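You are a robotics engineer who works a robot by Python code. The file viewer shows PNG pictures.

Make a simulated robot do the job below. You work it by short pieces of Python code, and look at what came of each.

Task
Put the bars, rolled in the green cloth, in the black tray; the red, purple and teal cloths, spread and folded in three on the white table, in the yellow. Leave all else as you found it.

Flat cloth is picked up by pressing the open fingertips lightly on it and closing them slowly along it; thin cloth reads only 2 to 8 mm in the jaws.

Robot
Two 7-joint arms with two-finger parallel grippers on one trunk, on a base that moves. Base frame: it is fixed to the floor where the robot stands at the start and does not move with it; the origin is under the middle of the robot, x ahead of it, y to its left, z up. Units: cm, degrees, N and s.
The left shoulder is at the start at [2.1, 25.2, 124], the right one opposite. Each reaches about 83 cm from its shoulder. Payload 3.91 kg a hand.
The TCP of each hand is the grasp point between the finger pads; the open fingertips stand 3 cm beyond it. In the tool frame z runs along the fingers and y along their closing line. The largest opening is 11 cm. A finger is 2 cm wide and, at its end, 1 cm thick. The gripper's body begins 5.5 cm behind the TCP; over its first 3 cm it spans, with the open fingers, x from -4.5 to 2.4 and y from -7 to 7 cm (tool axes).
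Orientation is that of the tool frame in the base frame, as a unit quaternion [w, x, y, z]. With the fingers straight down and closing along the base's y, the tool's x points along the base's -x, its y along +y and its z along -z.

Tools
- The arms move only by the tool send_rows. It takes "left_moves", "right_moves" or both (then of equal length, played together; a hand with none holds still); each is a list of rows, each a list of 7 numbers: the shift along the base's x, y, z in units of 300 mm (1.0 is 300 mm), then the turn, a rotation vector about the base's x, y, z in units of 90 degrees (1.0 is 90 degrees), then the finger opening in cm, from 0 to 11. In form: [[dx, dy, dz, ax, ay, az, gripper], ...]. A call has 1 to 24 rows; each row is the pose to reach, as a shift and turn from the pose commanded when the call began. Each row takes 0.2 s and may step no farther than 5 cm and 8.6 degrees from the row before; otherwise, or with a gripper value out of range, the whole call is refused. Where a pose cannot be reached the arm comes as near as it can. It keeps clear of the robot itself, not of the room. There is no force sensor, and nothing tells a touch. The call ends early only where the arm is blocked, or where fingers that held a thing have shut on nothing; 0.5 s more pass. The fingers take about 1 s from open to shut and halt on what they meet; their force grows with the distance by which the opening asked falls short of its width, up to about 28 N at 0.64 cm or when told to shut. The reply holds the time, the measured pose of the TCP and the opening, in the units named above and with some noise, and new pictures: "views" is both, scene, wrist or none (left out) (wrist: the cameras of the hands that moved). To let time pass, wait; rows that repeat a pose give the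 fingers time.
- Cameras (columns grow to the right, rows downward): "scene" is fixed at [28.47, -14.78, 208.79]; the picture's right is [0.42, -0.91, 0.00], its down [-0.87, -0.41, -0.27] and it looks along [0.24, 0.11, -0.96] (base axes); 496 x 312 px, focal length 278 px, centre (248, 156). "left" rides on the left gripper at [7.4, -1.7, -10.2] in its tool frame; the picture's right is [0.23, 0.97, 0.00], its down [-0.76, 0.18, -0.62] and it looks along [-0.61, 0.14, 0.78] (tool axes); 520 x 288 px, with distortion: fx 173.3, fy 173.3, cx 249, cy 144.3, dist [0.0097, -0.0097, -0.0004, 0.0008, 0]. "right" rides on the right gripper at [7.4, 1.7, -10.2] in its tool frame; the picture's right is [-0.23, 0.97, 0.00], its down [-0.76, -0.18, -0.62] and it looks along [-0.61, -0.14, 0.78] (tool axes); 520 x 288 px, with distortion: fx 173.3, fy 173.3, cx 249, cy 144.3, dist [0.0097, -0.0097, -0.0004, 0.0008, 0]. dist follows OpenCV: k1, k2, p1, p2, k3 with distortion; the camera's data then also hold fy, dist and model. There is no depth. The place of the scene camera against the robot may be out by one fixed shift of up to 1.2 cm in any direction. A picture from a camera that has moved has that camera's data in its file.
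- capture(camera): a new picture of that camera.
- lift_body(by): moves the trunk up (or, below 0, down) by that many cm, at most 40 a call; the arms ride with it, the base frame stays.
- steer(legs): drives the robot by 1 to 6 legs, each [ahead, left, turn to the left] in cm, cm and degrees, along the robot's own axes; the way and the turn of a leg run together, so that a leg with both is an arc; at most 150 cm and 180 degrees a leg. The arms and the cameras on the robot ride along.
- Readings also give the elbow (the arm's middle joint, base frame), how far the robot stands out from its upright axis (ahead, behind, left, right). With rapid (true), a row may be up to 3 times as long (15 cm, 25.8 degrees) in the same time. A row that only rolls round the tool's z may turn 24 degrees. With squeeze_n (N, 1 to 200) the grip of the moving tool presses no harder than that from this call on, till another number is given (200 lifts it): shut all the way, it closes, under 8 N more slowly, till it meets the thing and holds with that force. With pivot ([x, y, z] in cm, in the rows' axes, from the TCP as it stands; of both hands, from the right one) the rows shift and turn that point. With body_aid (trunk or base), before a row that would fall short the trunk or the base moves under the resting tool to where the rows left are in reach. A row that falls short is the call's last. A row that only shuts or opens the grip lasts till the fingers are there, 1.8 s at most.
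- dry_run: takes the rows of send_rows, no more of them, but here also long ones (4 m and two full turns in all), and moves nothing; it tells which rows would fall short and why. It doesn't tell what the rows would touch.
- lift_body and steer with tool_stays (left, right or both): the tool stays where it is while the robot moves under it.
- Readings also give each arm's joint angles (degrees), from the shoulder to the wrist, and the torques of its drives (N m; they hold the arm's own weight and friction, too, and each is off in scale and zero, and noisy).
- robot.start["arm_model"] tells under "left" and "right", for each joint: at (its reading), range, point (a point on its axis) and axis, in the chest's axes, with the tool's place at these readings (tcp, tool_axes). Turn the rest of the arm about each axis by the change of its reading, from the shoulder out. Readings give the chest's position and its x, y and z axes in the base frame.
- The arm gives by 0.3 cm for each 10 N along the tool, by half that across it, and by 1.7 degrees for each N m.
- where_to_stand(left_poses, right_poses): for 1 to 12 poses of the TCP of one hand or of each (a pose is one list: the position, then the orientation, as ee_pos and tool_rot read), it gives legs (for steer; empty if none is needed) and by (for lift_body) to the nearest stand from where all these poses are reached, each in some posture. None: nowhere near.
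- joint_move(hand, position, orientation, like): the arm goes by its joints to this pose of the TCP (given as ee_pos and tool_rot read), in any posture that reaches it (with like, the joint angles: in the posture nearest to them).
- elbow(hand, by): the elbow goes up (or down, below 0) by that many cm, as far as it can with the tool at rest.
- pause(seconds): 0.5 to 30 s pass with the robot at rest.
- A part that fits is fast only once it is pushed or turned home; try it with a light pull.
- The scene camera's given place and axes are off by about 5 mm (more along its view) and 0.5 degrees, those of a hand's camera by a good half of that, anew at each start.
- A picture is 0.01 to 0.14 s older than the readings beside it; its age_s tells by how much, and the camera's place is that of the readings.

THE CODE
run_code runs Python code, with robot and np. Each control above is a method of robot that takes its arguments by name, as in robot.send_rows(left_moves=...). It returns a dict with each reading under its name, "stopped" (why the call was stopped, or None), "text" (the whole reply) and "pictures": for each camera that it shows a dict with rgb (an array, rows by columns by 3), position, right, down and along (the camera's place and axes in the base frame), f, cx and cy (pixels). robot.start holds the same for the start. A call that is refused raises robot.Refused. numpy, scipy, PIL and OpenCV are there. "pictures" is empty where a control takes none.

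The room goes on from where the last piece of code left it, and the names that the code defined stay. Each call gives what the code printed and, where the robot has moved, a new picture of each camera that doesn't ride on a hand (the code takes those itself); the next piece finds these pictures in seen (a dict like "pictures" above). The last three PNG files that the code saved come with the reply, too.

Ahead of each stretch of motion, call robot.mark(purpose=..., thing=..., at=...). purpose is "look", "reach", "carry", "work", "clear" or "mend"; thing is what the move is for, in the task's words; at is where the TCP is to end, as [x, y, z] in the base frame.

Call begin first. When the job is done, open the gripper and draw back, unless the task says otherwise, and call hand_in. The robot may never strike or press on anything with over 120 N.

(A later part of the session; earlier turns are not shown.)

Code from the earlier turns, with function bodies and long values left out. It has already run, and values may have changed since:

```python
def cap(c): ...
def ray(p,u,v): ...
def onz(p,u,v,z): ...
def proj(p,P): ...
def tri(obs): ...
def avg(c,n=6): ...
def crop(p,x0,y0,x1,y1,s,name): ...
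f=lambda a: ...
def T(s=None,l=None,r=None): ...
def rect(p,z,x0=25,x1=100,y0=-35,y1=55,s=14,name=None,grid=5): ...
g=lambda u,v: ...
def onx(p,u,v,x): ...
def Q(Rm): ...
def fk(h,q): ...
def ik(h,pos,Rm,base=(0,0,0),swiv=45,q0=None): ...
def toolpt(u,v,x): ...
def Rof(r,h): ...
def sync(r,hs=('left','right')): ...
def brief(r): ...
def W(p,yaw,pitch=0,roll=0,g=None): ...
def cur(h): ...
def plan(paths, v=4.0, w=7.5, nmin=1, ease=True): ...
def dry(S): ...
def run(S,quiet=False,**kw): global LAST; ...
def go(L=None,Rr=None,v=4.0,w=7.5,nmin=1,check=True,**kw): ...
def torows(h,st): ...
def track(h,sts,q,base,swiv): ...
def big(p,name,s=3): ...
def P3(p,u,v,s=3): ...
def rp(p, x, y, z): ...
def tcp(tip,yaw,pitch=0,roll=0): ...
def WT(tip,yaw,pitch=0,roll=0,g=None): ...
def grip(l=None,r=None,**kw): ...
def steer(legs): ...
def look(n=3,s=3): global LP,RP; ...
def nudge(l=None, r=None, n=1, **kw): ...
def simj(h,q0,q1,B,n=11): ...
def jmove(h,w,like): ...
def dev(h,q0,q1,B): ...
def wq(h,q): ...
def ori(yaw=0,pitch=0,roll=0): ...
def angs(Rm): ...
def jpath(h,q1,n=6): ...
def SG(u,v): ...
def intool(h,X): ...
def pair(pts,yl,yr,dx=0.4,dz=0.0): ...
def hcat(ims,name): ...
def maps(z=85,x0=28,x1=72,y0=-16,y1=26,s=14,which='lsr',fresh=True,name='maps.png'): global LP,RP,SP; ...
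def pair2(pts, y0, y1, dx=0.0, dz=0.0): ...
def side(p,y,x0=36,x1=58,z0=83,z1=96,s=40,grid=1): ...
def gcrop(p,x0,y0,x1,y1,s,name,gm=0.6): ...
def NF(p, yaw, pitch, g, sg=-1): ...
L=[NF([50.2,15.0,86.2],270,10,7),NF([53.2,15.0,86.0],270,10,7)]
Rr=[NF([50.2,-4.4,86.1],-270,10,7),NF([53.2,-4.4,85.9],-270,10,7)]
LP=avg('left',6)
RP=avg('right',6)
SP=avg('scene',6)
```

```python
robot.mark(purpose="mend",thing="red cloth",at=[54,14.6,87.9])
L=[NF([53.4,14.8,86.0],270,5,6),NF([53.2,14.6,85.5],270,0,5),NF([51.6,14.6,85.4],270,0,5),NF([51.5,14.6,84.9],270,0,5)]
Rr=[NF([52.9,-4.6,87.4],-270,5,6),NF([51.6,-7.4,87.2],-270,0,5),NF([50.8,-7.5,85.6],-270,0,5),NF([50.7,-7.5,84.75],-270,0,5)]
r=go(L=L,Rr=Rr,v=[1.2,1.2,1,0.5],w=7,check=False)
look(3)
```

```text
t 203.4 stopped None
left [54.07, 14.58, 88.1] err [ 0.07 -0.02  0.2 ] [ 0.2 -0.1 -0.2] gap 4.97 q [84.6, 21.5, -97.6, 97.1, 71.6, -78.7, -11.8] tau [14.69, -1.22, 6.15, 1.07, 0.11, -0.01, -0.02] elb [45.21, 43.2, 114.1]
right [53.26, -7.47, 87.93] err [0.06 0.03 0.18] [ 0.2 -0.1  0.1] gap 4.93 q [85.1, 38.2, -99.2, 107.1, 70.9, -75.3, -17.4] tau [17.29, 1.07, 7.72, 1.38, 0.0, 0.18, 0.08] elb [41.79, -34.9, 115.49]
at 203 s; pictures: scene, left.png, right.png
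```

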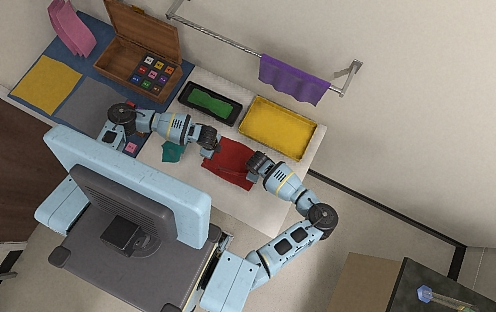

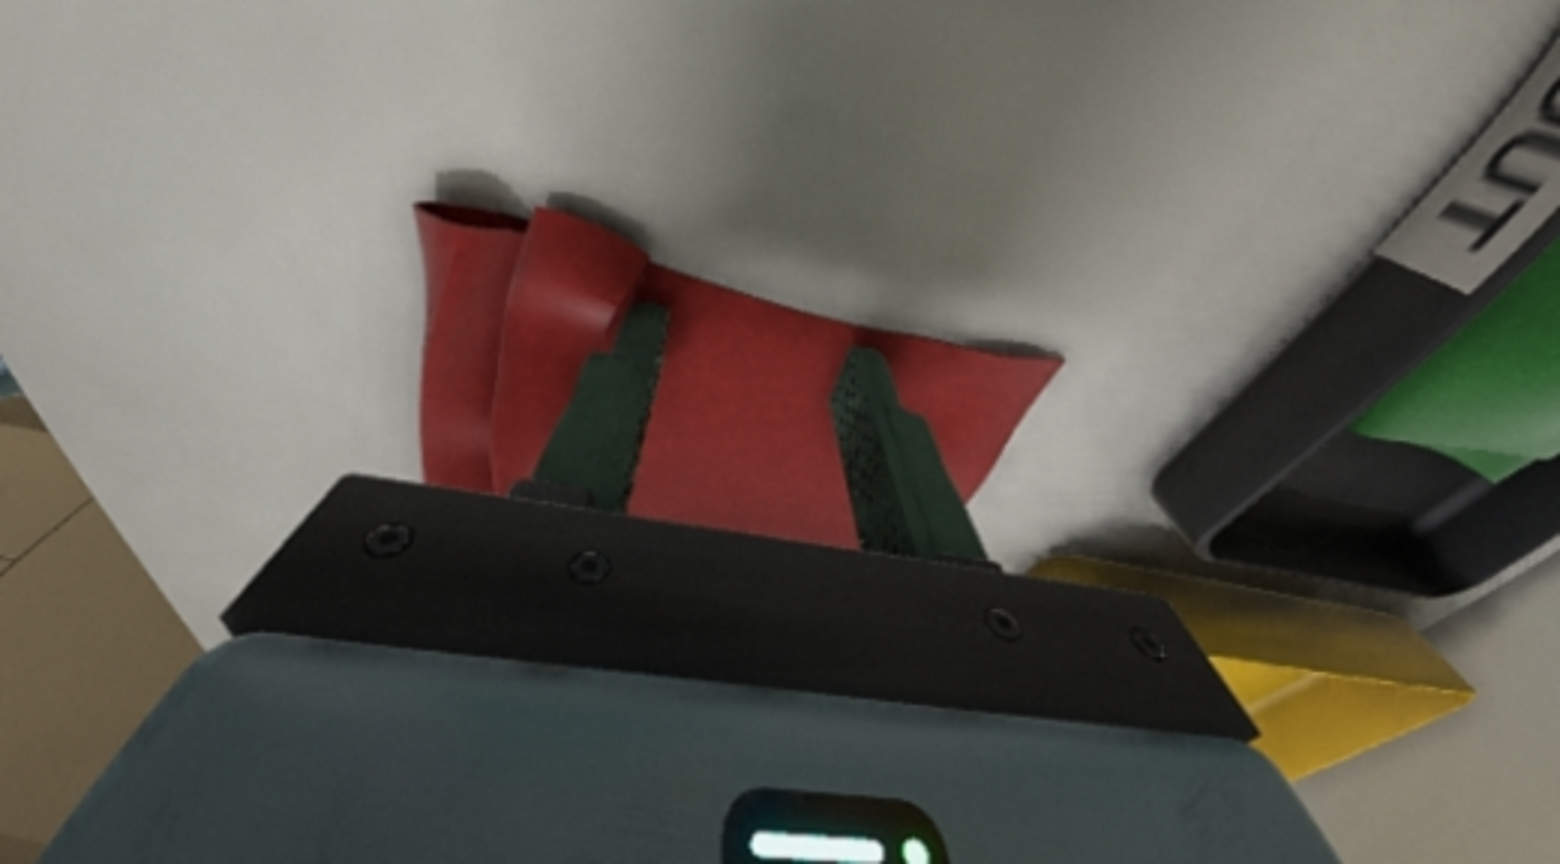

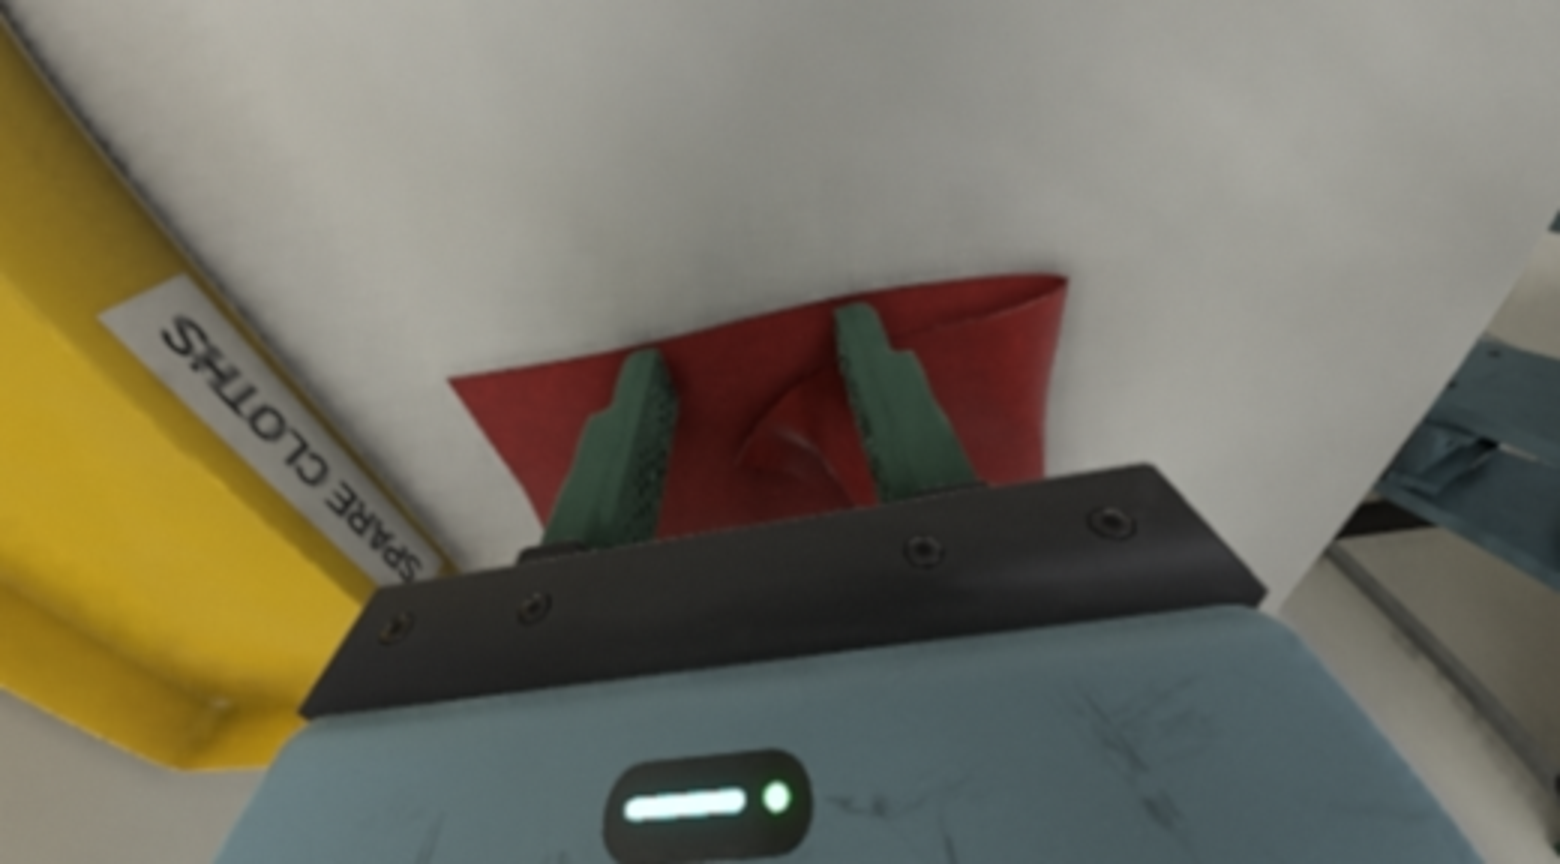

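```python
r=nudge(l=(0,0,0.05,0),r=(0,0,0.05,0),n=11)
look(3)
```

```text
t 208.2 stopped None
left [54.02, 14.58, 88.02] err [ 0.02 -0.02  0.07] [0.  0.  0.1] gap 0.0 q [84.4, 21.7, -97.4, 97.3, 71.5, -78.7, -11.7] tau [16.86, -0.59, 7.03, 1.43, 0.03, -0.15, 0.02] elb [45.2, 43.32, 113.98]
right [53.24, -7.45, 87.92] err [0.04 0.05 0.12] [ 0.  -0.2 -0.2] gap 0.0 q [85.1, 38.1, -99.0, 107.1, 70.8, -75.7, -17.1] tau [18.8, 0.92, 8.13, 1.39, -0.13, 0.12, 0.09] elb [41.91, -34.82, 115.39]
at 208 s; pictures: scene, left.png, right.png
```

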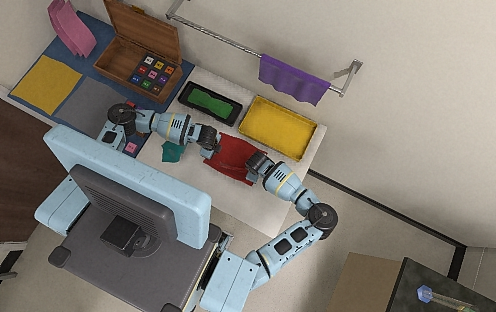

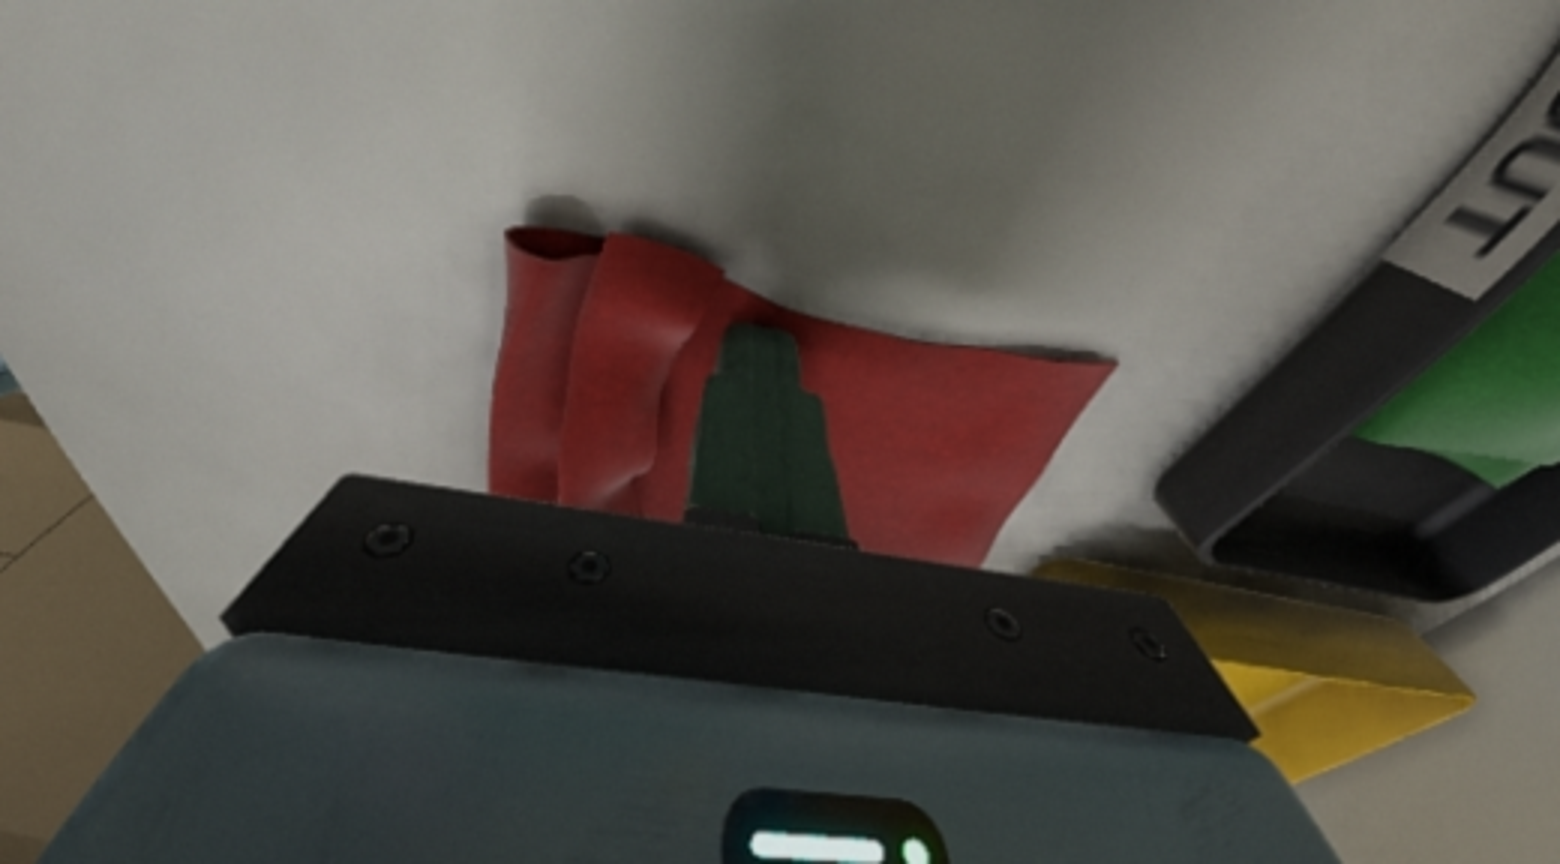

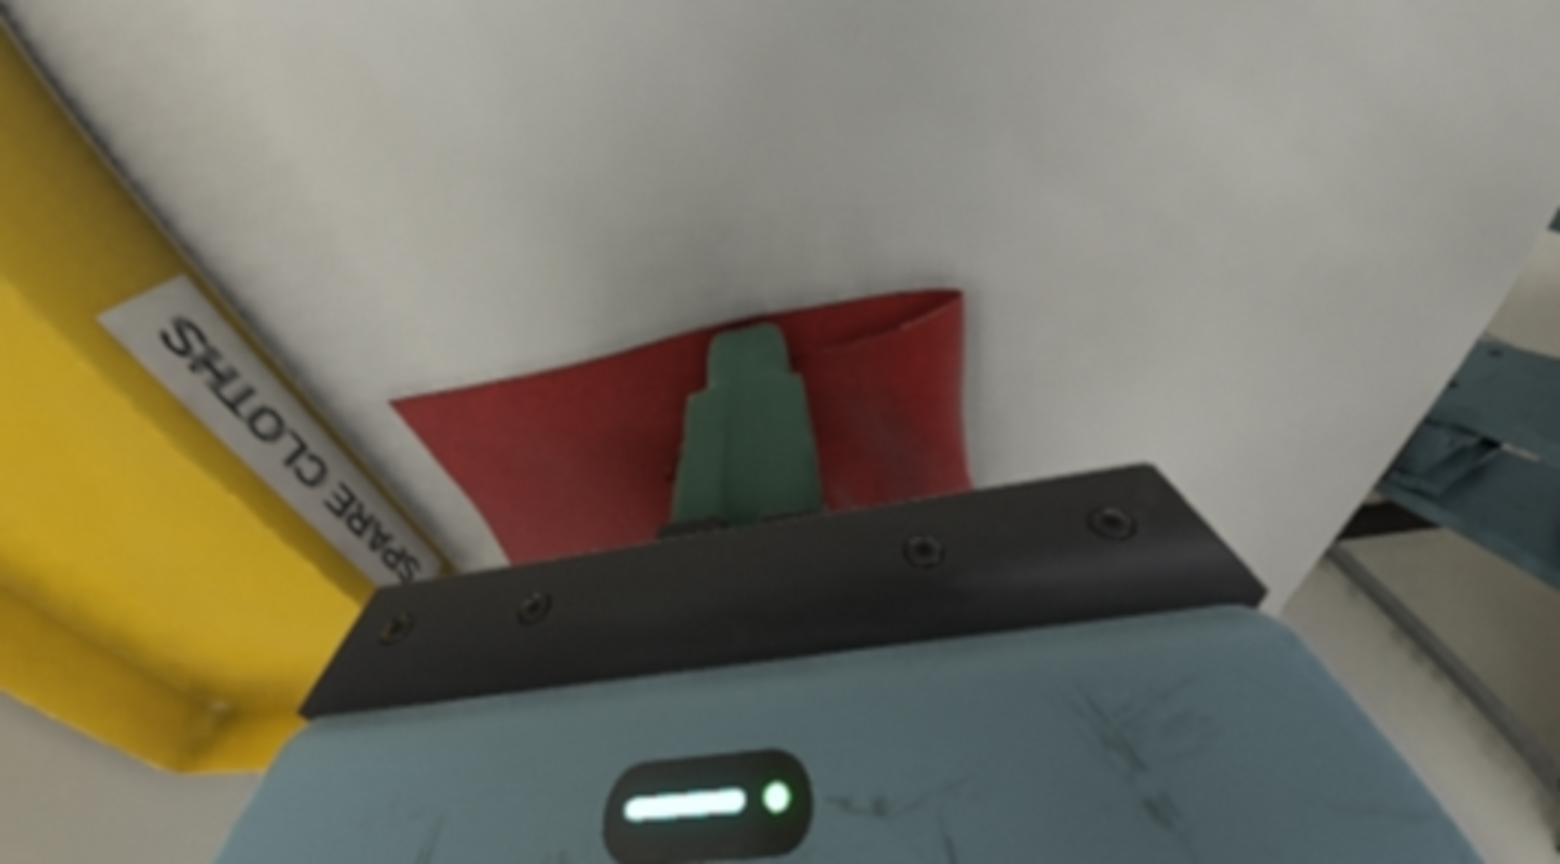

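```python
maps(85.1,42,70,-14,22,s=17)
```

```text
at 208 s; pictures: maps.png
```

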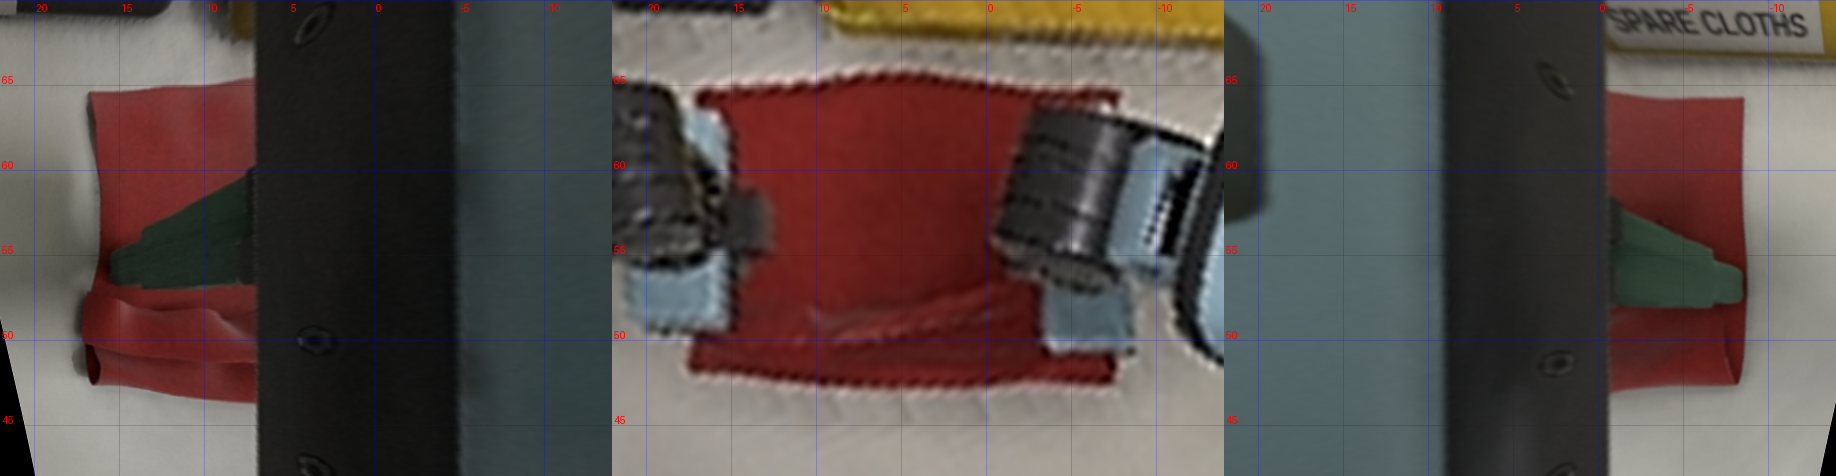

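```python
robot.mark(purpose="mend",thing="red cloth",at=[55.2,14.4,88.4])
L=[WT([54.2,14.6,85.4],270,0,0,0),WT([54.2,14.5,85.4],270,0,0,0),WT([53.5,14.4,85.35],270,0,0,0),WT([49.6,14.4,85.35],270,0,0,0),WT([52,14.3,85.8],270,0,0,2.5),WT([55.2,14.2,85.5],270,0,0,7)]
Rr=[WT([54,-7.8,86.6],-270,0,0,0),WT([58.3,-6.6,86.6],-270,0,0,0),WT([58.3,-5.6,85.2],-270,0,0,0),WT([49,-6.0,85.15],-270,0,0,0),WT([51.5,-6.2,85.6],-270,0,0,2.5),WT([54.9,-6.3,85.3],-270,0,0,7)]
r=go(L=L,Rr=Rr,v=[1.5,2,1,1.3,1.5,1.5],w=7,check=False)
look(3)
maps(85.1,42,70,-14,22,s=17,fresh=False,which='lr')
```

```text
t 212.1 stopped None
left [55.27, 14.17, 88.54] err [ 0.07 -0.03  0.04] [0.  0.  0.1] gap 6.96 q [85.2, 20.5, -96.8, 94.7, 72.8, -78.9, -13.4] tau [17.78, -0.1, 7.74, 1.54, -0.06, -0.11, 0.06] elb [45.49, 42.59, 114.3]
right [54.97, -6.26, 88.28] err [ 0.07  0.04 -0.02] [-0.2  0.1 -0.2] gap 7.0 q [86.1, 35.1, -98.6, 103.1, 72.7, -76.1, -18.4] tau [19.22, 0.9, 8.94, 1.42, -0.16, 0.01, 0.16] elb [42.9, -33.29, 115.61]
at 212 s; pictures: scene, left.png, right.png, maps.png
```

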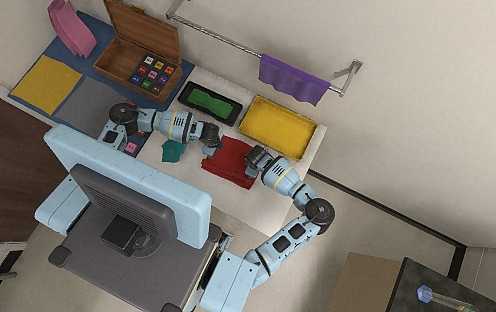

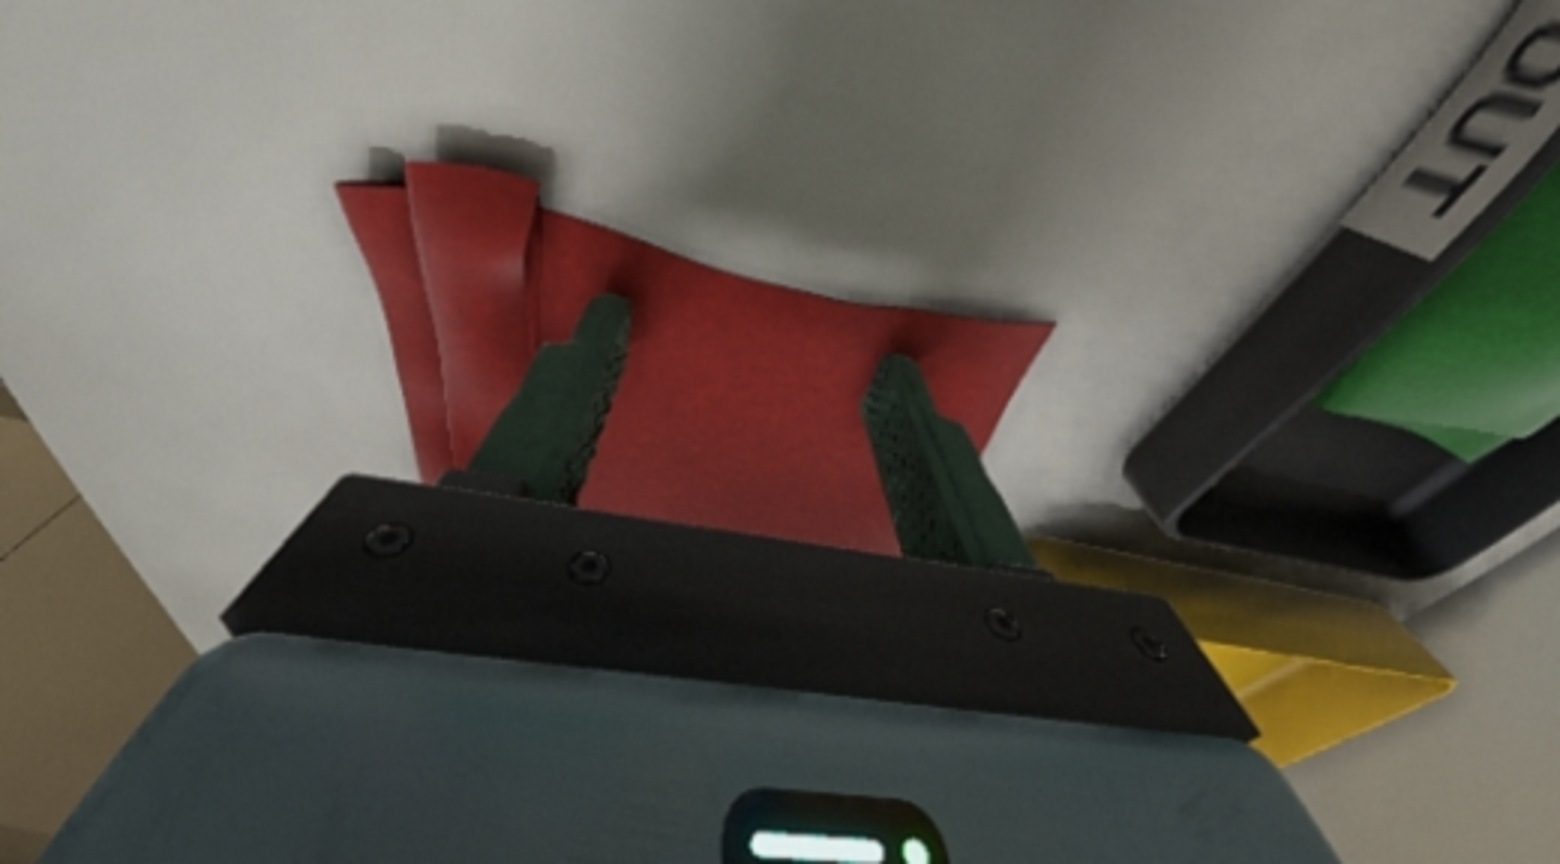

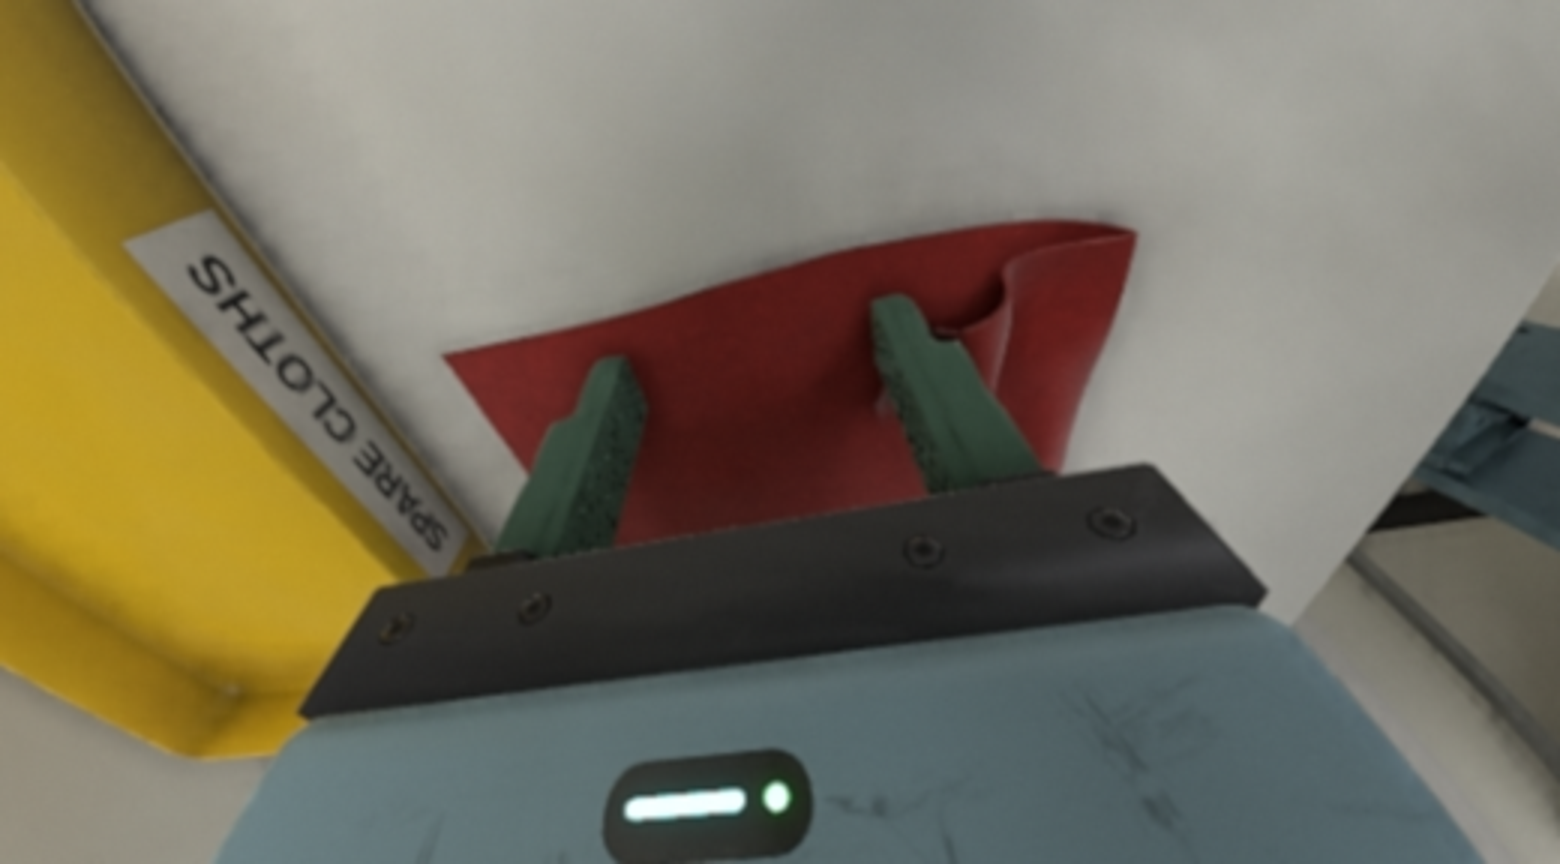

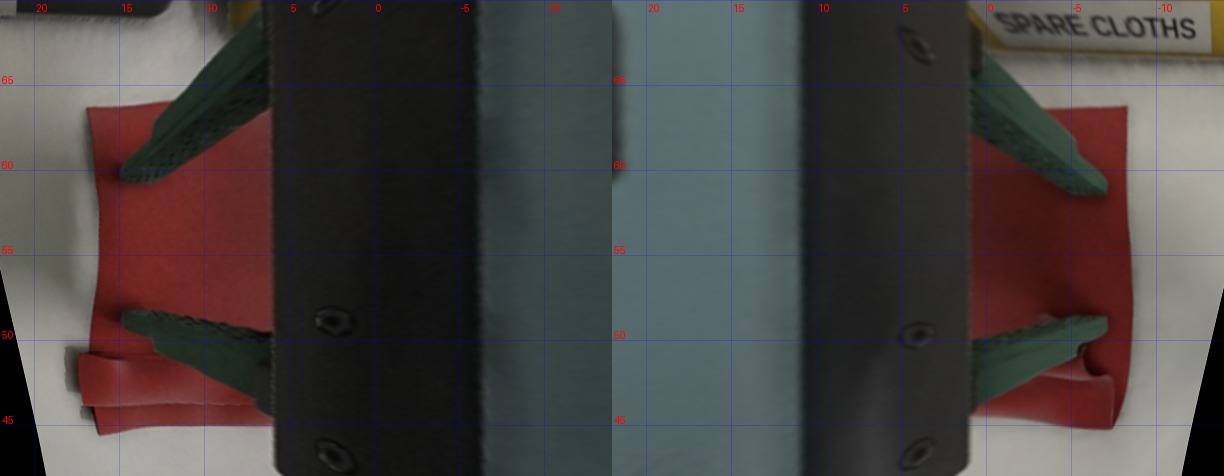

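```python
robot.mark(purpose="reach",thing="red cloth",at=[54.6,14.3,87.85])
r=go(L=[WT([54.7,14.3,85.3],270,0,0,7),WT([54.7,14.3,84.85],270,0,0,7)],Rr=[WT([54.7,-7.0,85.15],-270,0,0,7),WT([54.7,-7.0,84.68],-270,0,0,7)],v=[0.7,0.4],check=False)
r=nudge(l=(0,0,0,4),r=(0,0,0,4),n=3)
look(3)
```

```text
t 213.0 stopped None
left [54.74, 14.26, 88.02] err [ 0.04 -0.04  0.17] [0.  0.2 0.2] gap 6.93 q [84.5, 20.7, -97.1, 95.2, 72.1, -78.6, -12.8] tau [15.94, -0.97, 6.5, 1.11, 0.12, -0.1, -0.03] elb [45.31, 42.81, 113.98]
right [54.81, -6.94, 87.87] err [0.11 0.06 0.19] [-0.1  0.1 -0.2] gap 7.0 q [85.5, 36.1, -98.8, 103.2, 72.2, -75.6, -19.0] tau [17.91, 0.86, 7.62, 1.4, 0.03, 0.14, 0.07] elb [42.51, -33.8, 115.5]
t 220.3 stopped None
left [54.75, 14.25, 88.02] err [ 0.05 -0.05  0.17] [0.1 0.2 0.1] gap 3.99 q [84.5, 20.7, -97.1, 95.1, 72.2, -78.8, -13.0] tau [16.4, -0.67, 6.52, 1.06, -0.04, -0.03, 0.01] elb [45.41, 42.7, 114.0]
right [54.77, -6.94, 87.87] err [0.07 0.06 0.19] [-0.2  0.1 -0. ] gap 3.95 q [85.5, 36.1, -98.8, 103.4, 72.1, -75.7, -19.1] tau [18.07, 1.07, 7.81, 1.09, -0.03, 0.09, 0.08] elb [42.51, -33.78, 115.41]
at 220 s; pictures: scene, left.png, right.png
```

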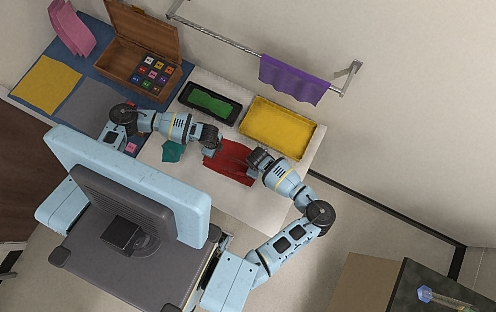

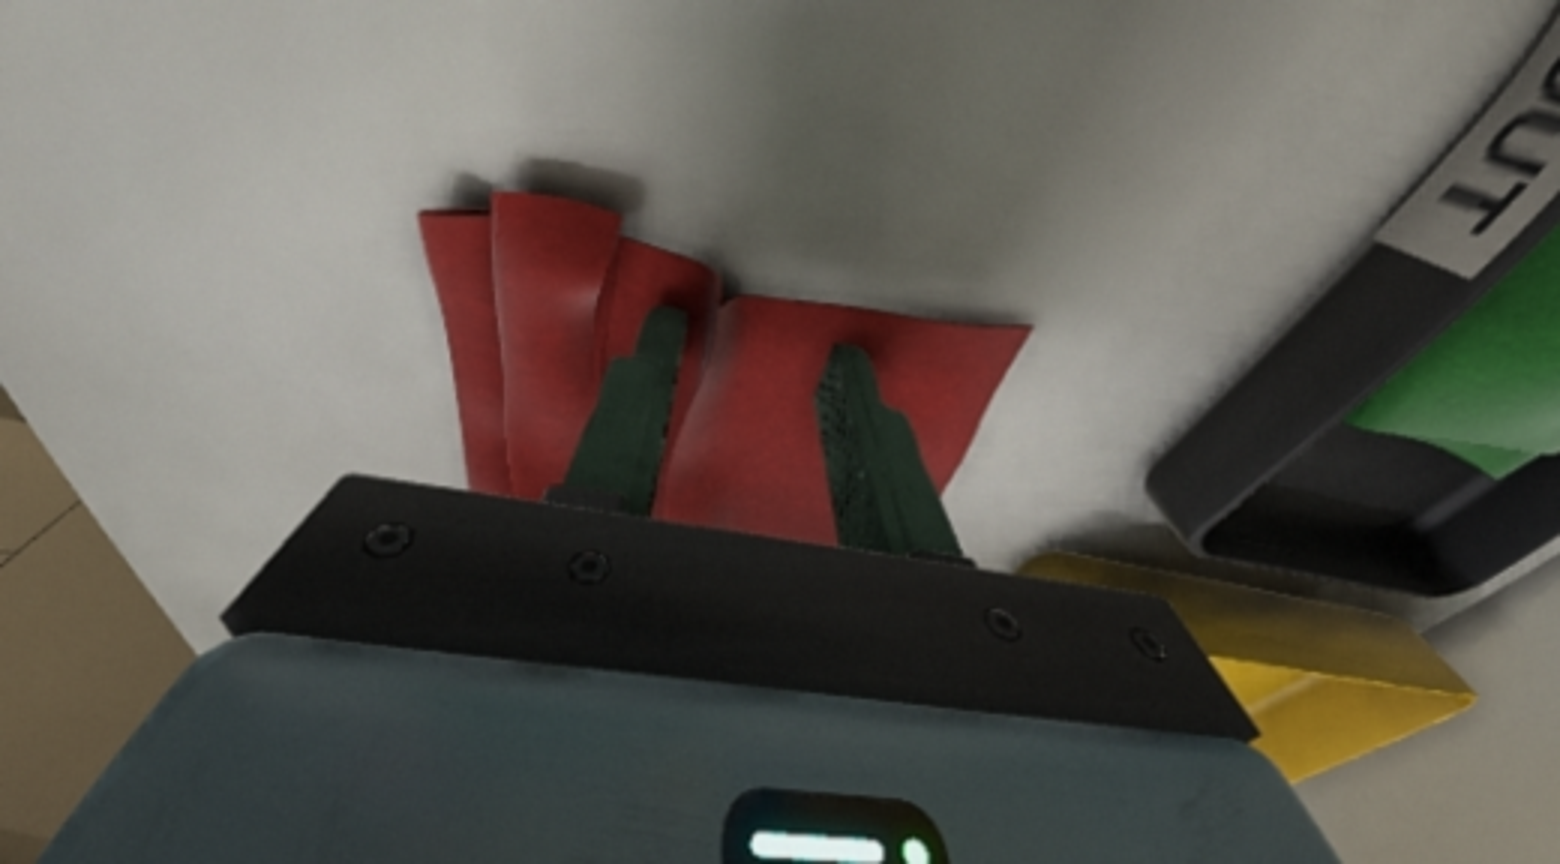

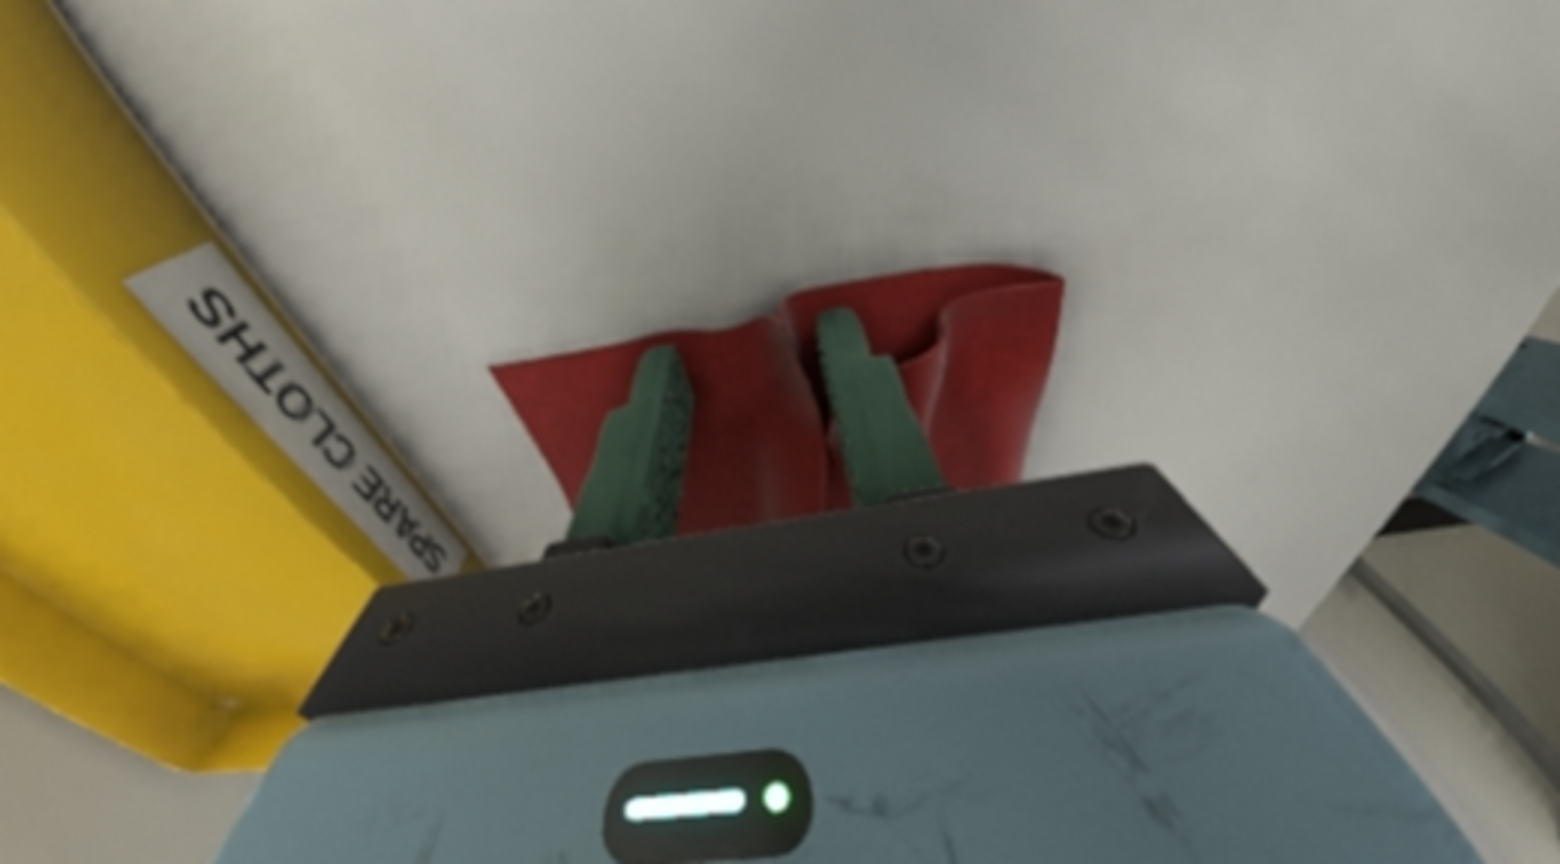

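```python
r=nudge(l=(-0.9,0,0.05,0),r=(-0.9,0,0.05,0),n=7)
look(3)
```

```text
t 222.0 stopped None
left [53.93, 14.25, 88.02] err [ 0.13 -0.05  0.12] [-0.1 -0.1  0.1] gap 0.56 q [84.3, 21.3, -97.3, 97.3, 71.3, -78.8, -11.3] tau [15.53, 0.17, 6.24, 1.38, 0.22, -0.32, 0.01] elb [45.22, 43.1, 113.89]
right [53.96, -6.89, 87.85] err [0.16 0.11 0.12] [ 0.2 -0.3  0.2] gap 0.45 q [85.2, 36.8, -98.9, 105.5, 71.1, -75.6, -17.6] tau [16.88, 2.07, 7.15, 1.95, 0.06, -0.11, 0.13] elb [42.3, -34.21, 115.39]
at 222 s; pictures: scene, left.png, right.png
```

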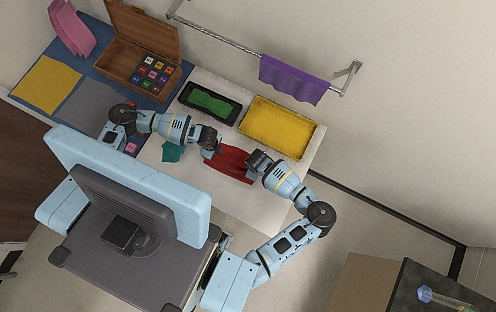

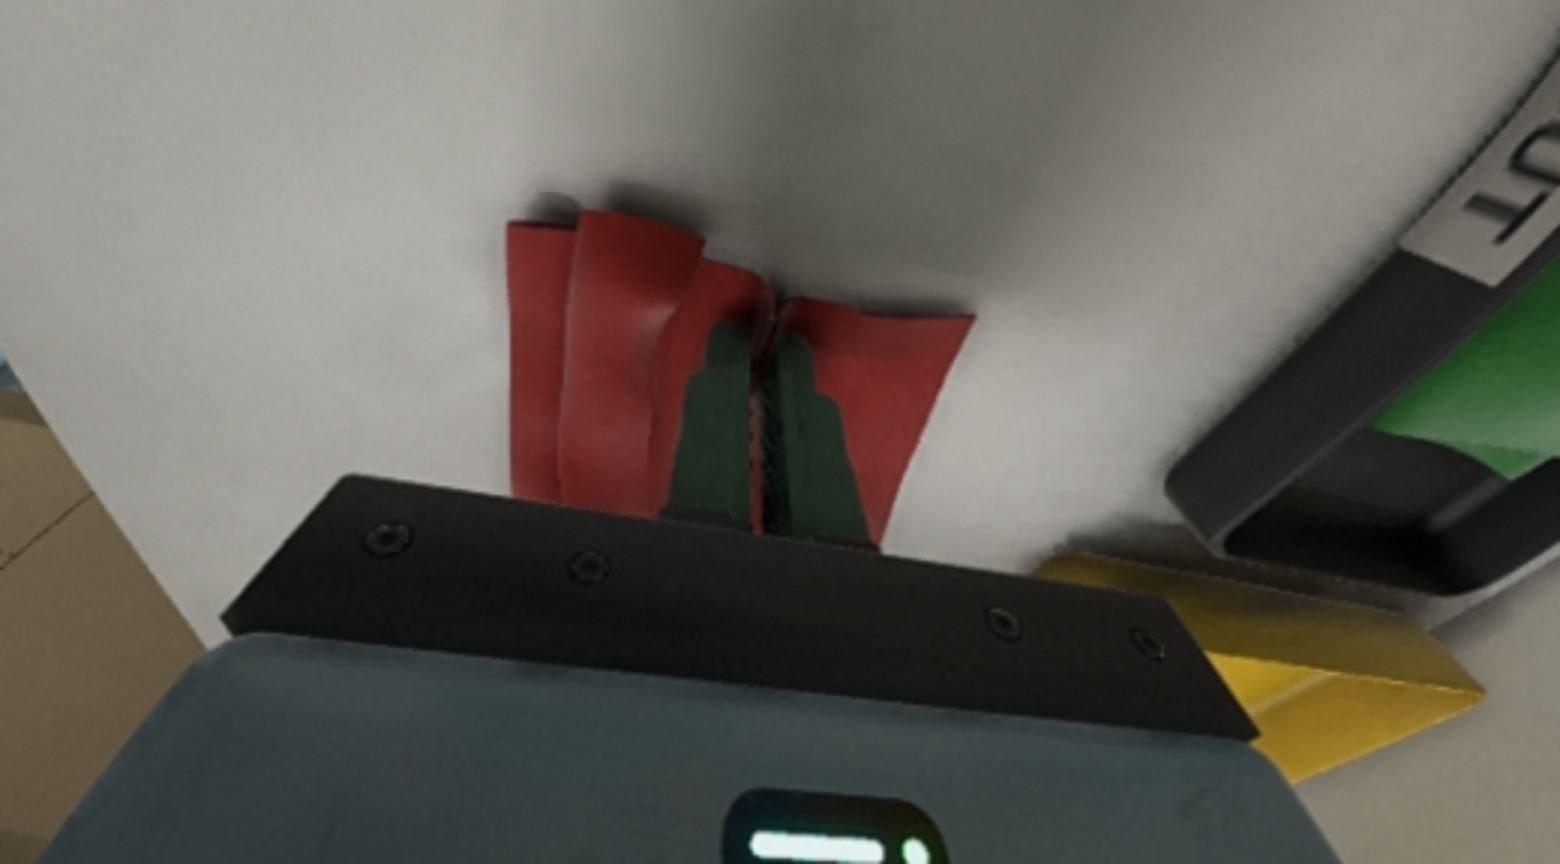

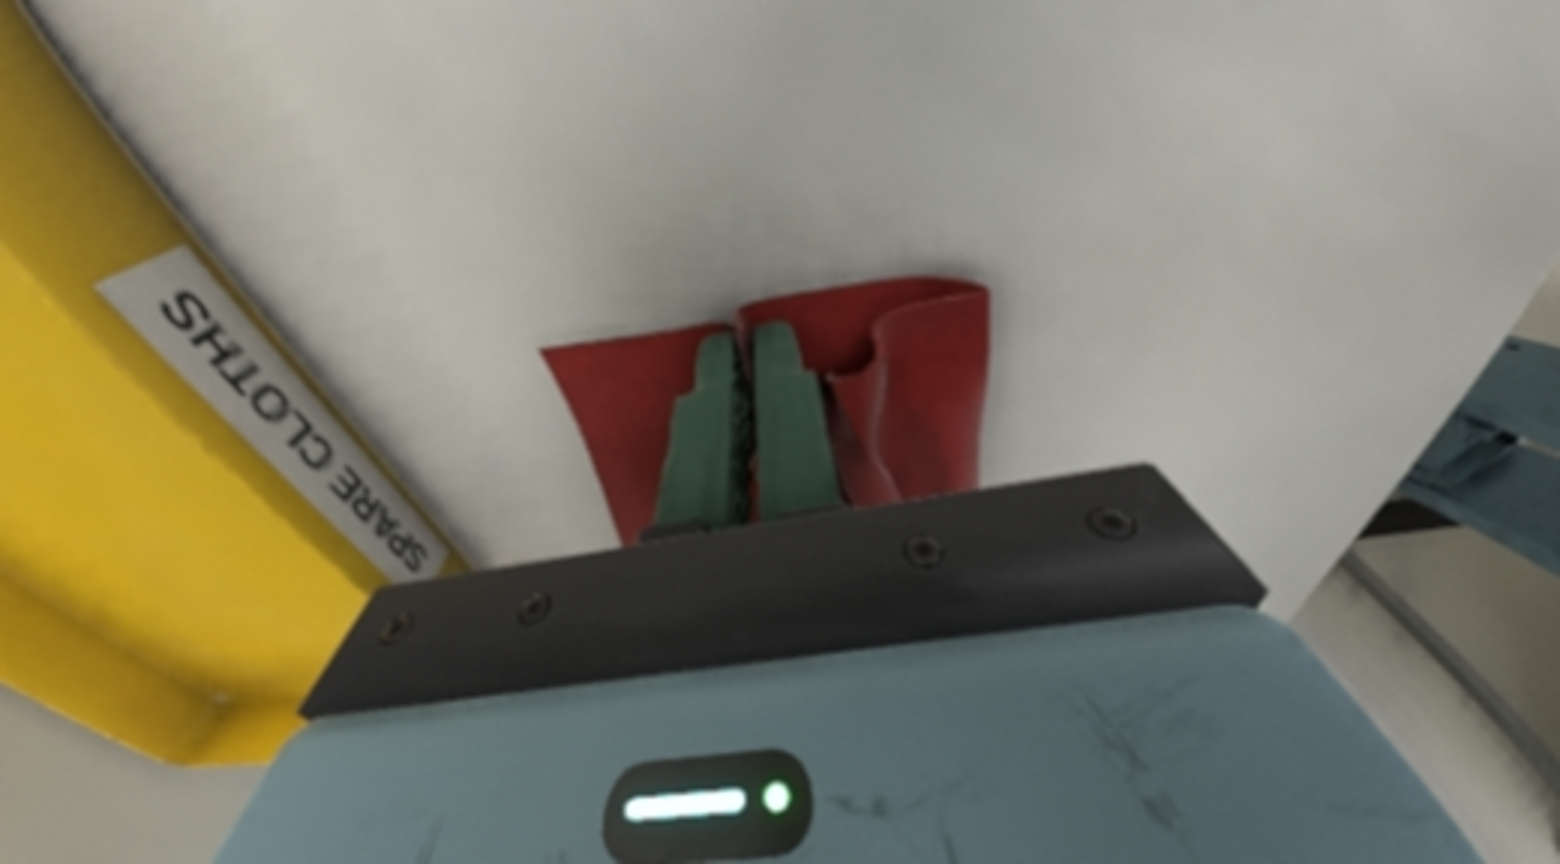

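```python
robot.mark(purpose="work",thing="red cloth",at=[60,14.4,109.5])
print([onz(*P3(p,u,v),85.1).round(1) for p,u,v in((LP,975,316),(RP,540,349))])
L,Rr=pair2([(54,89,0),(55.5,98,0),(60,106.5,0)],(14.3,-7.0),(14.5,-7.1),dx=0.2,dz=-0.15)
r=go(L=L,Rr=Rr,v=[1.5,2.5,2.5])
import time;time.sleep(1)
look(1)
gcrop(cap('scene'),185,105,285,195,10,'s.png',0.8)
```

```text
[array([59.7, 16.8, 85.1]), array([59.6, -8.6, 85.1])]
dry 11 rows: every row is in reach
t 224.6 stopped None
left [60.03, 14.47, 109.48] err [ 0.03 -0.03 -0.02] [0.1 0.1 0.1] gap 0.35 q [103.6, 19.8, -84.3, 90.7, 91.4, -96.2, -19.2] tau [20.04, 0.85, 7.99, -0.42, -0.14, -0.3, 0.06] elb [47.08, 42.3, 125.09]
right [60.32, -7.04, 109.39] err [0.12 0.06 0.04] [0.2 0.  0.1] gap 0.24 q [105.2, 35.1, -86.6, 98.5, 93.2, -94.4, -26.2] tau [22.6, 1.09, 8.88, -0.42, -0.3, -0.17, 0.13] elb [44.1, -33.3, 125.69]
at 227 s; pictures: scene, left.png, right.png, s.png
```

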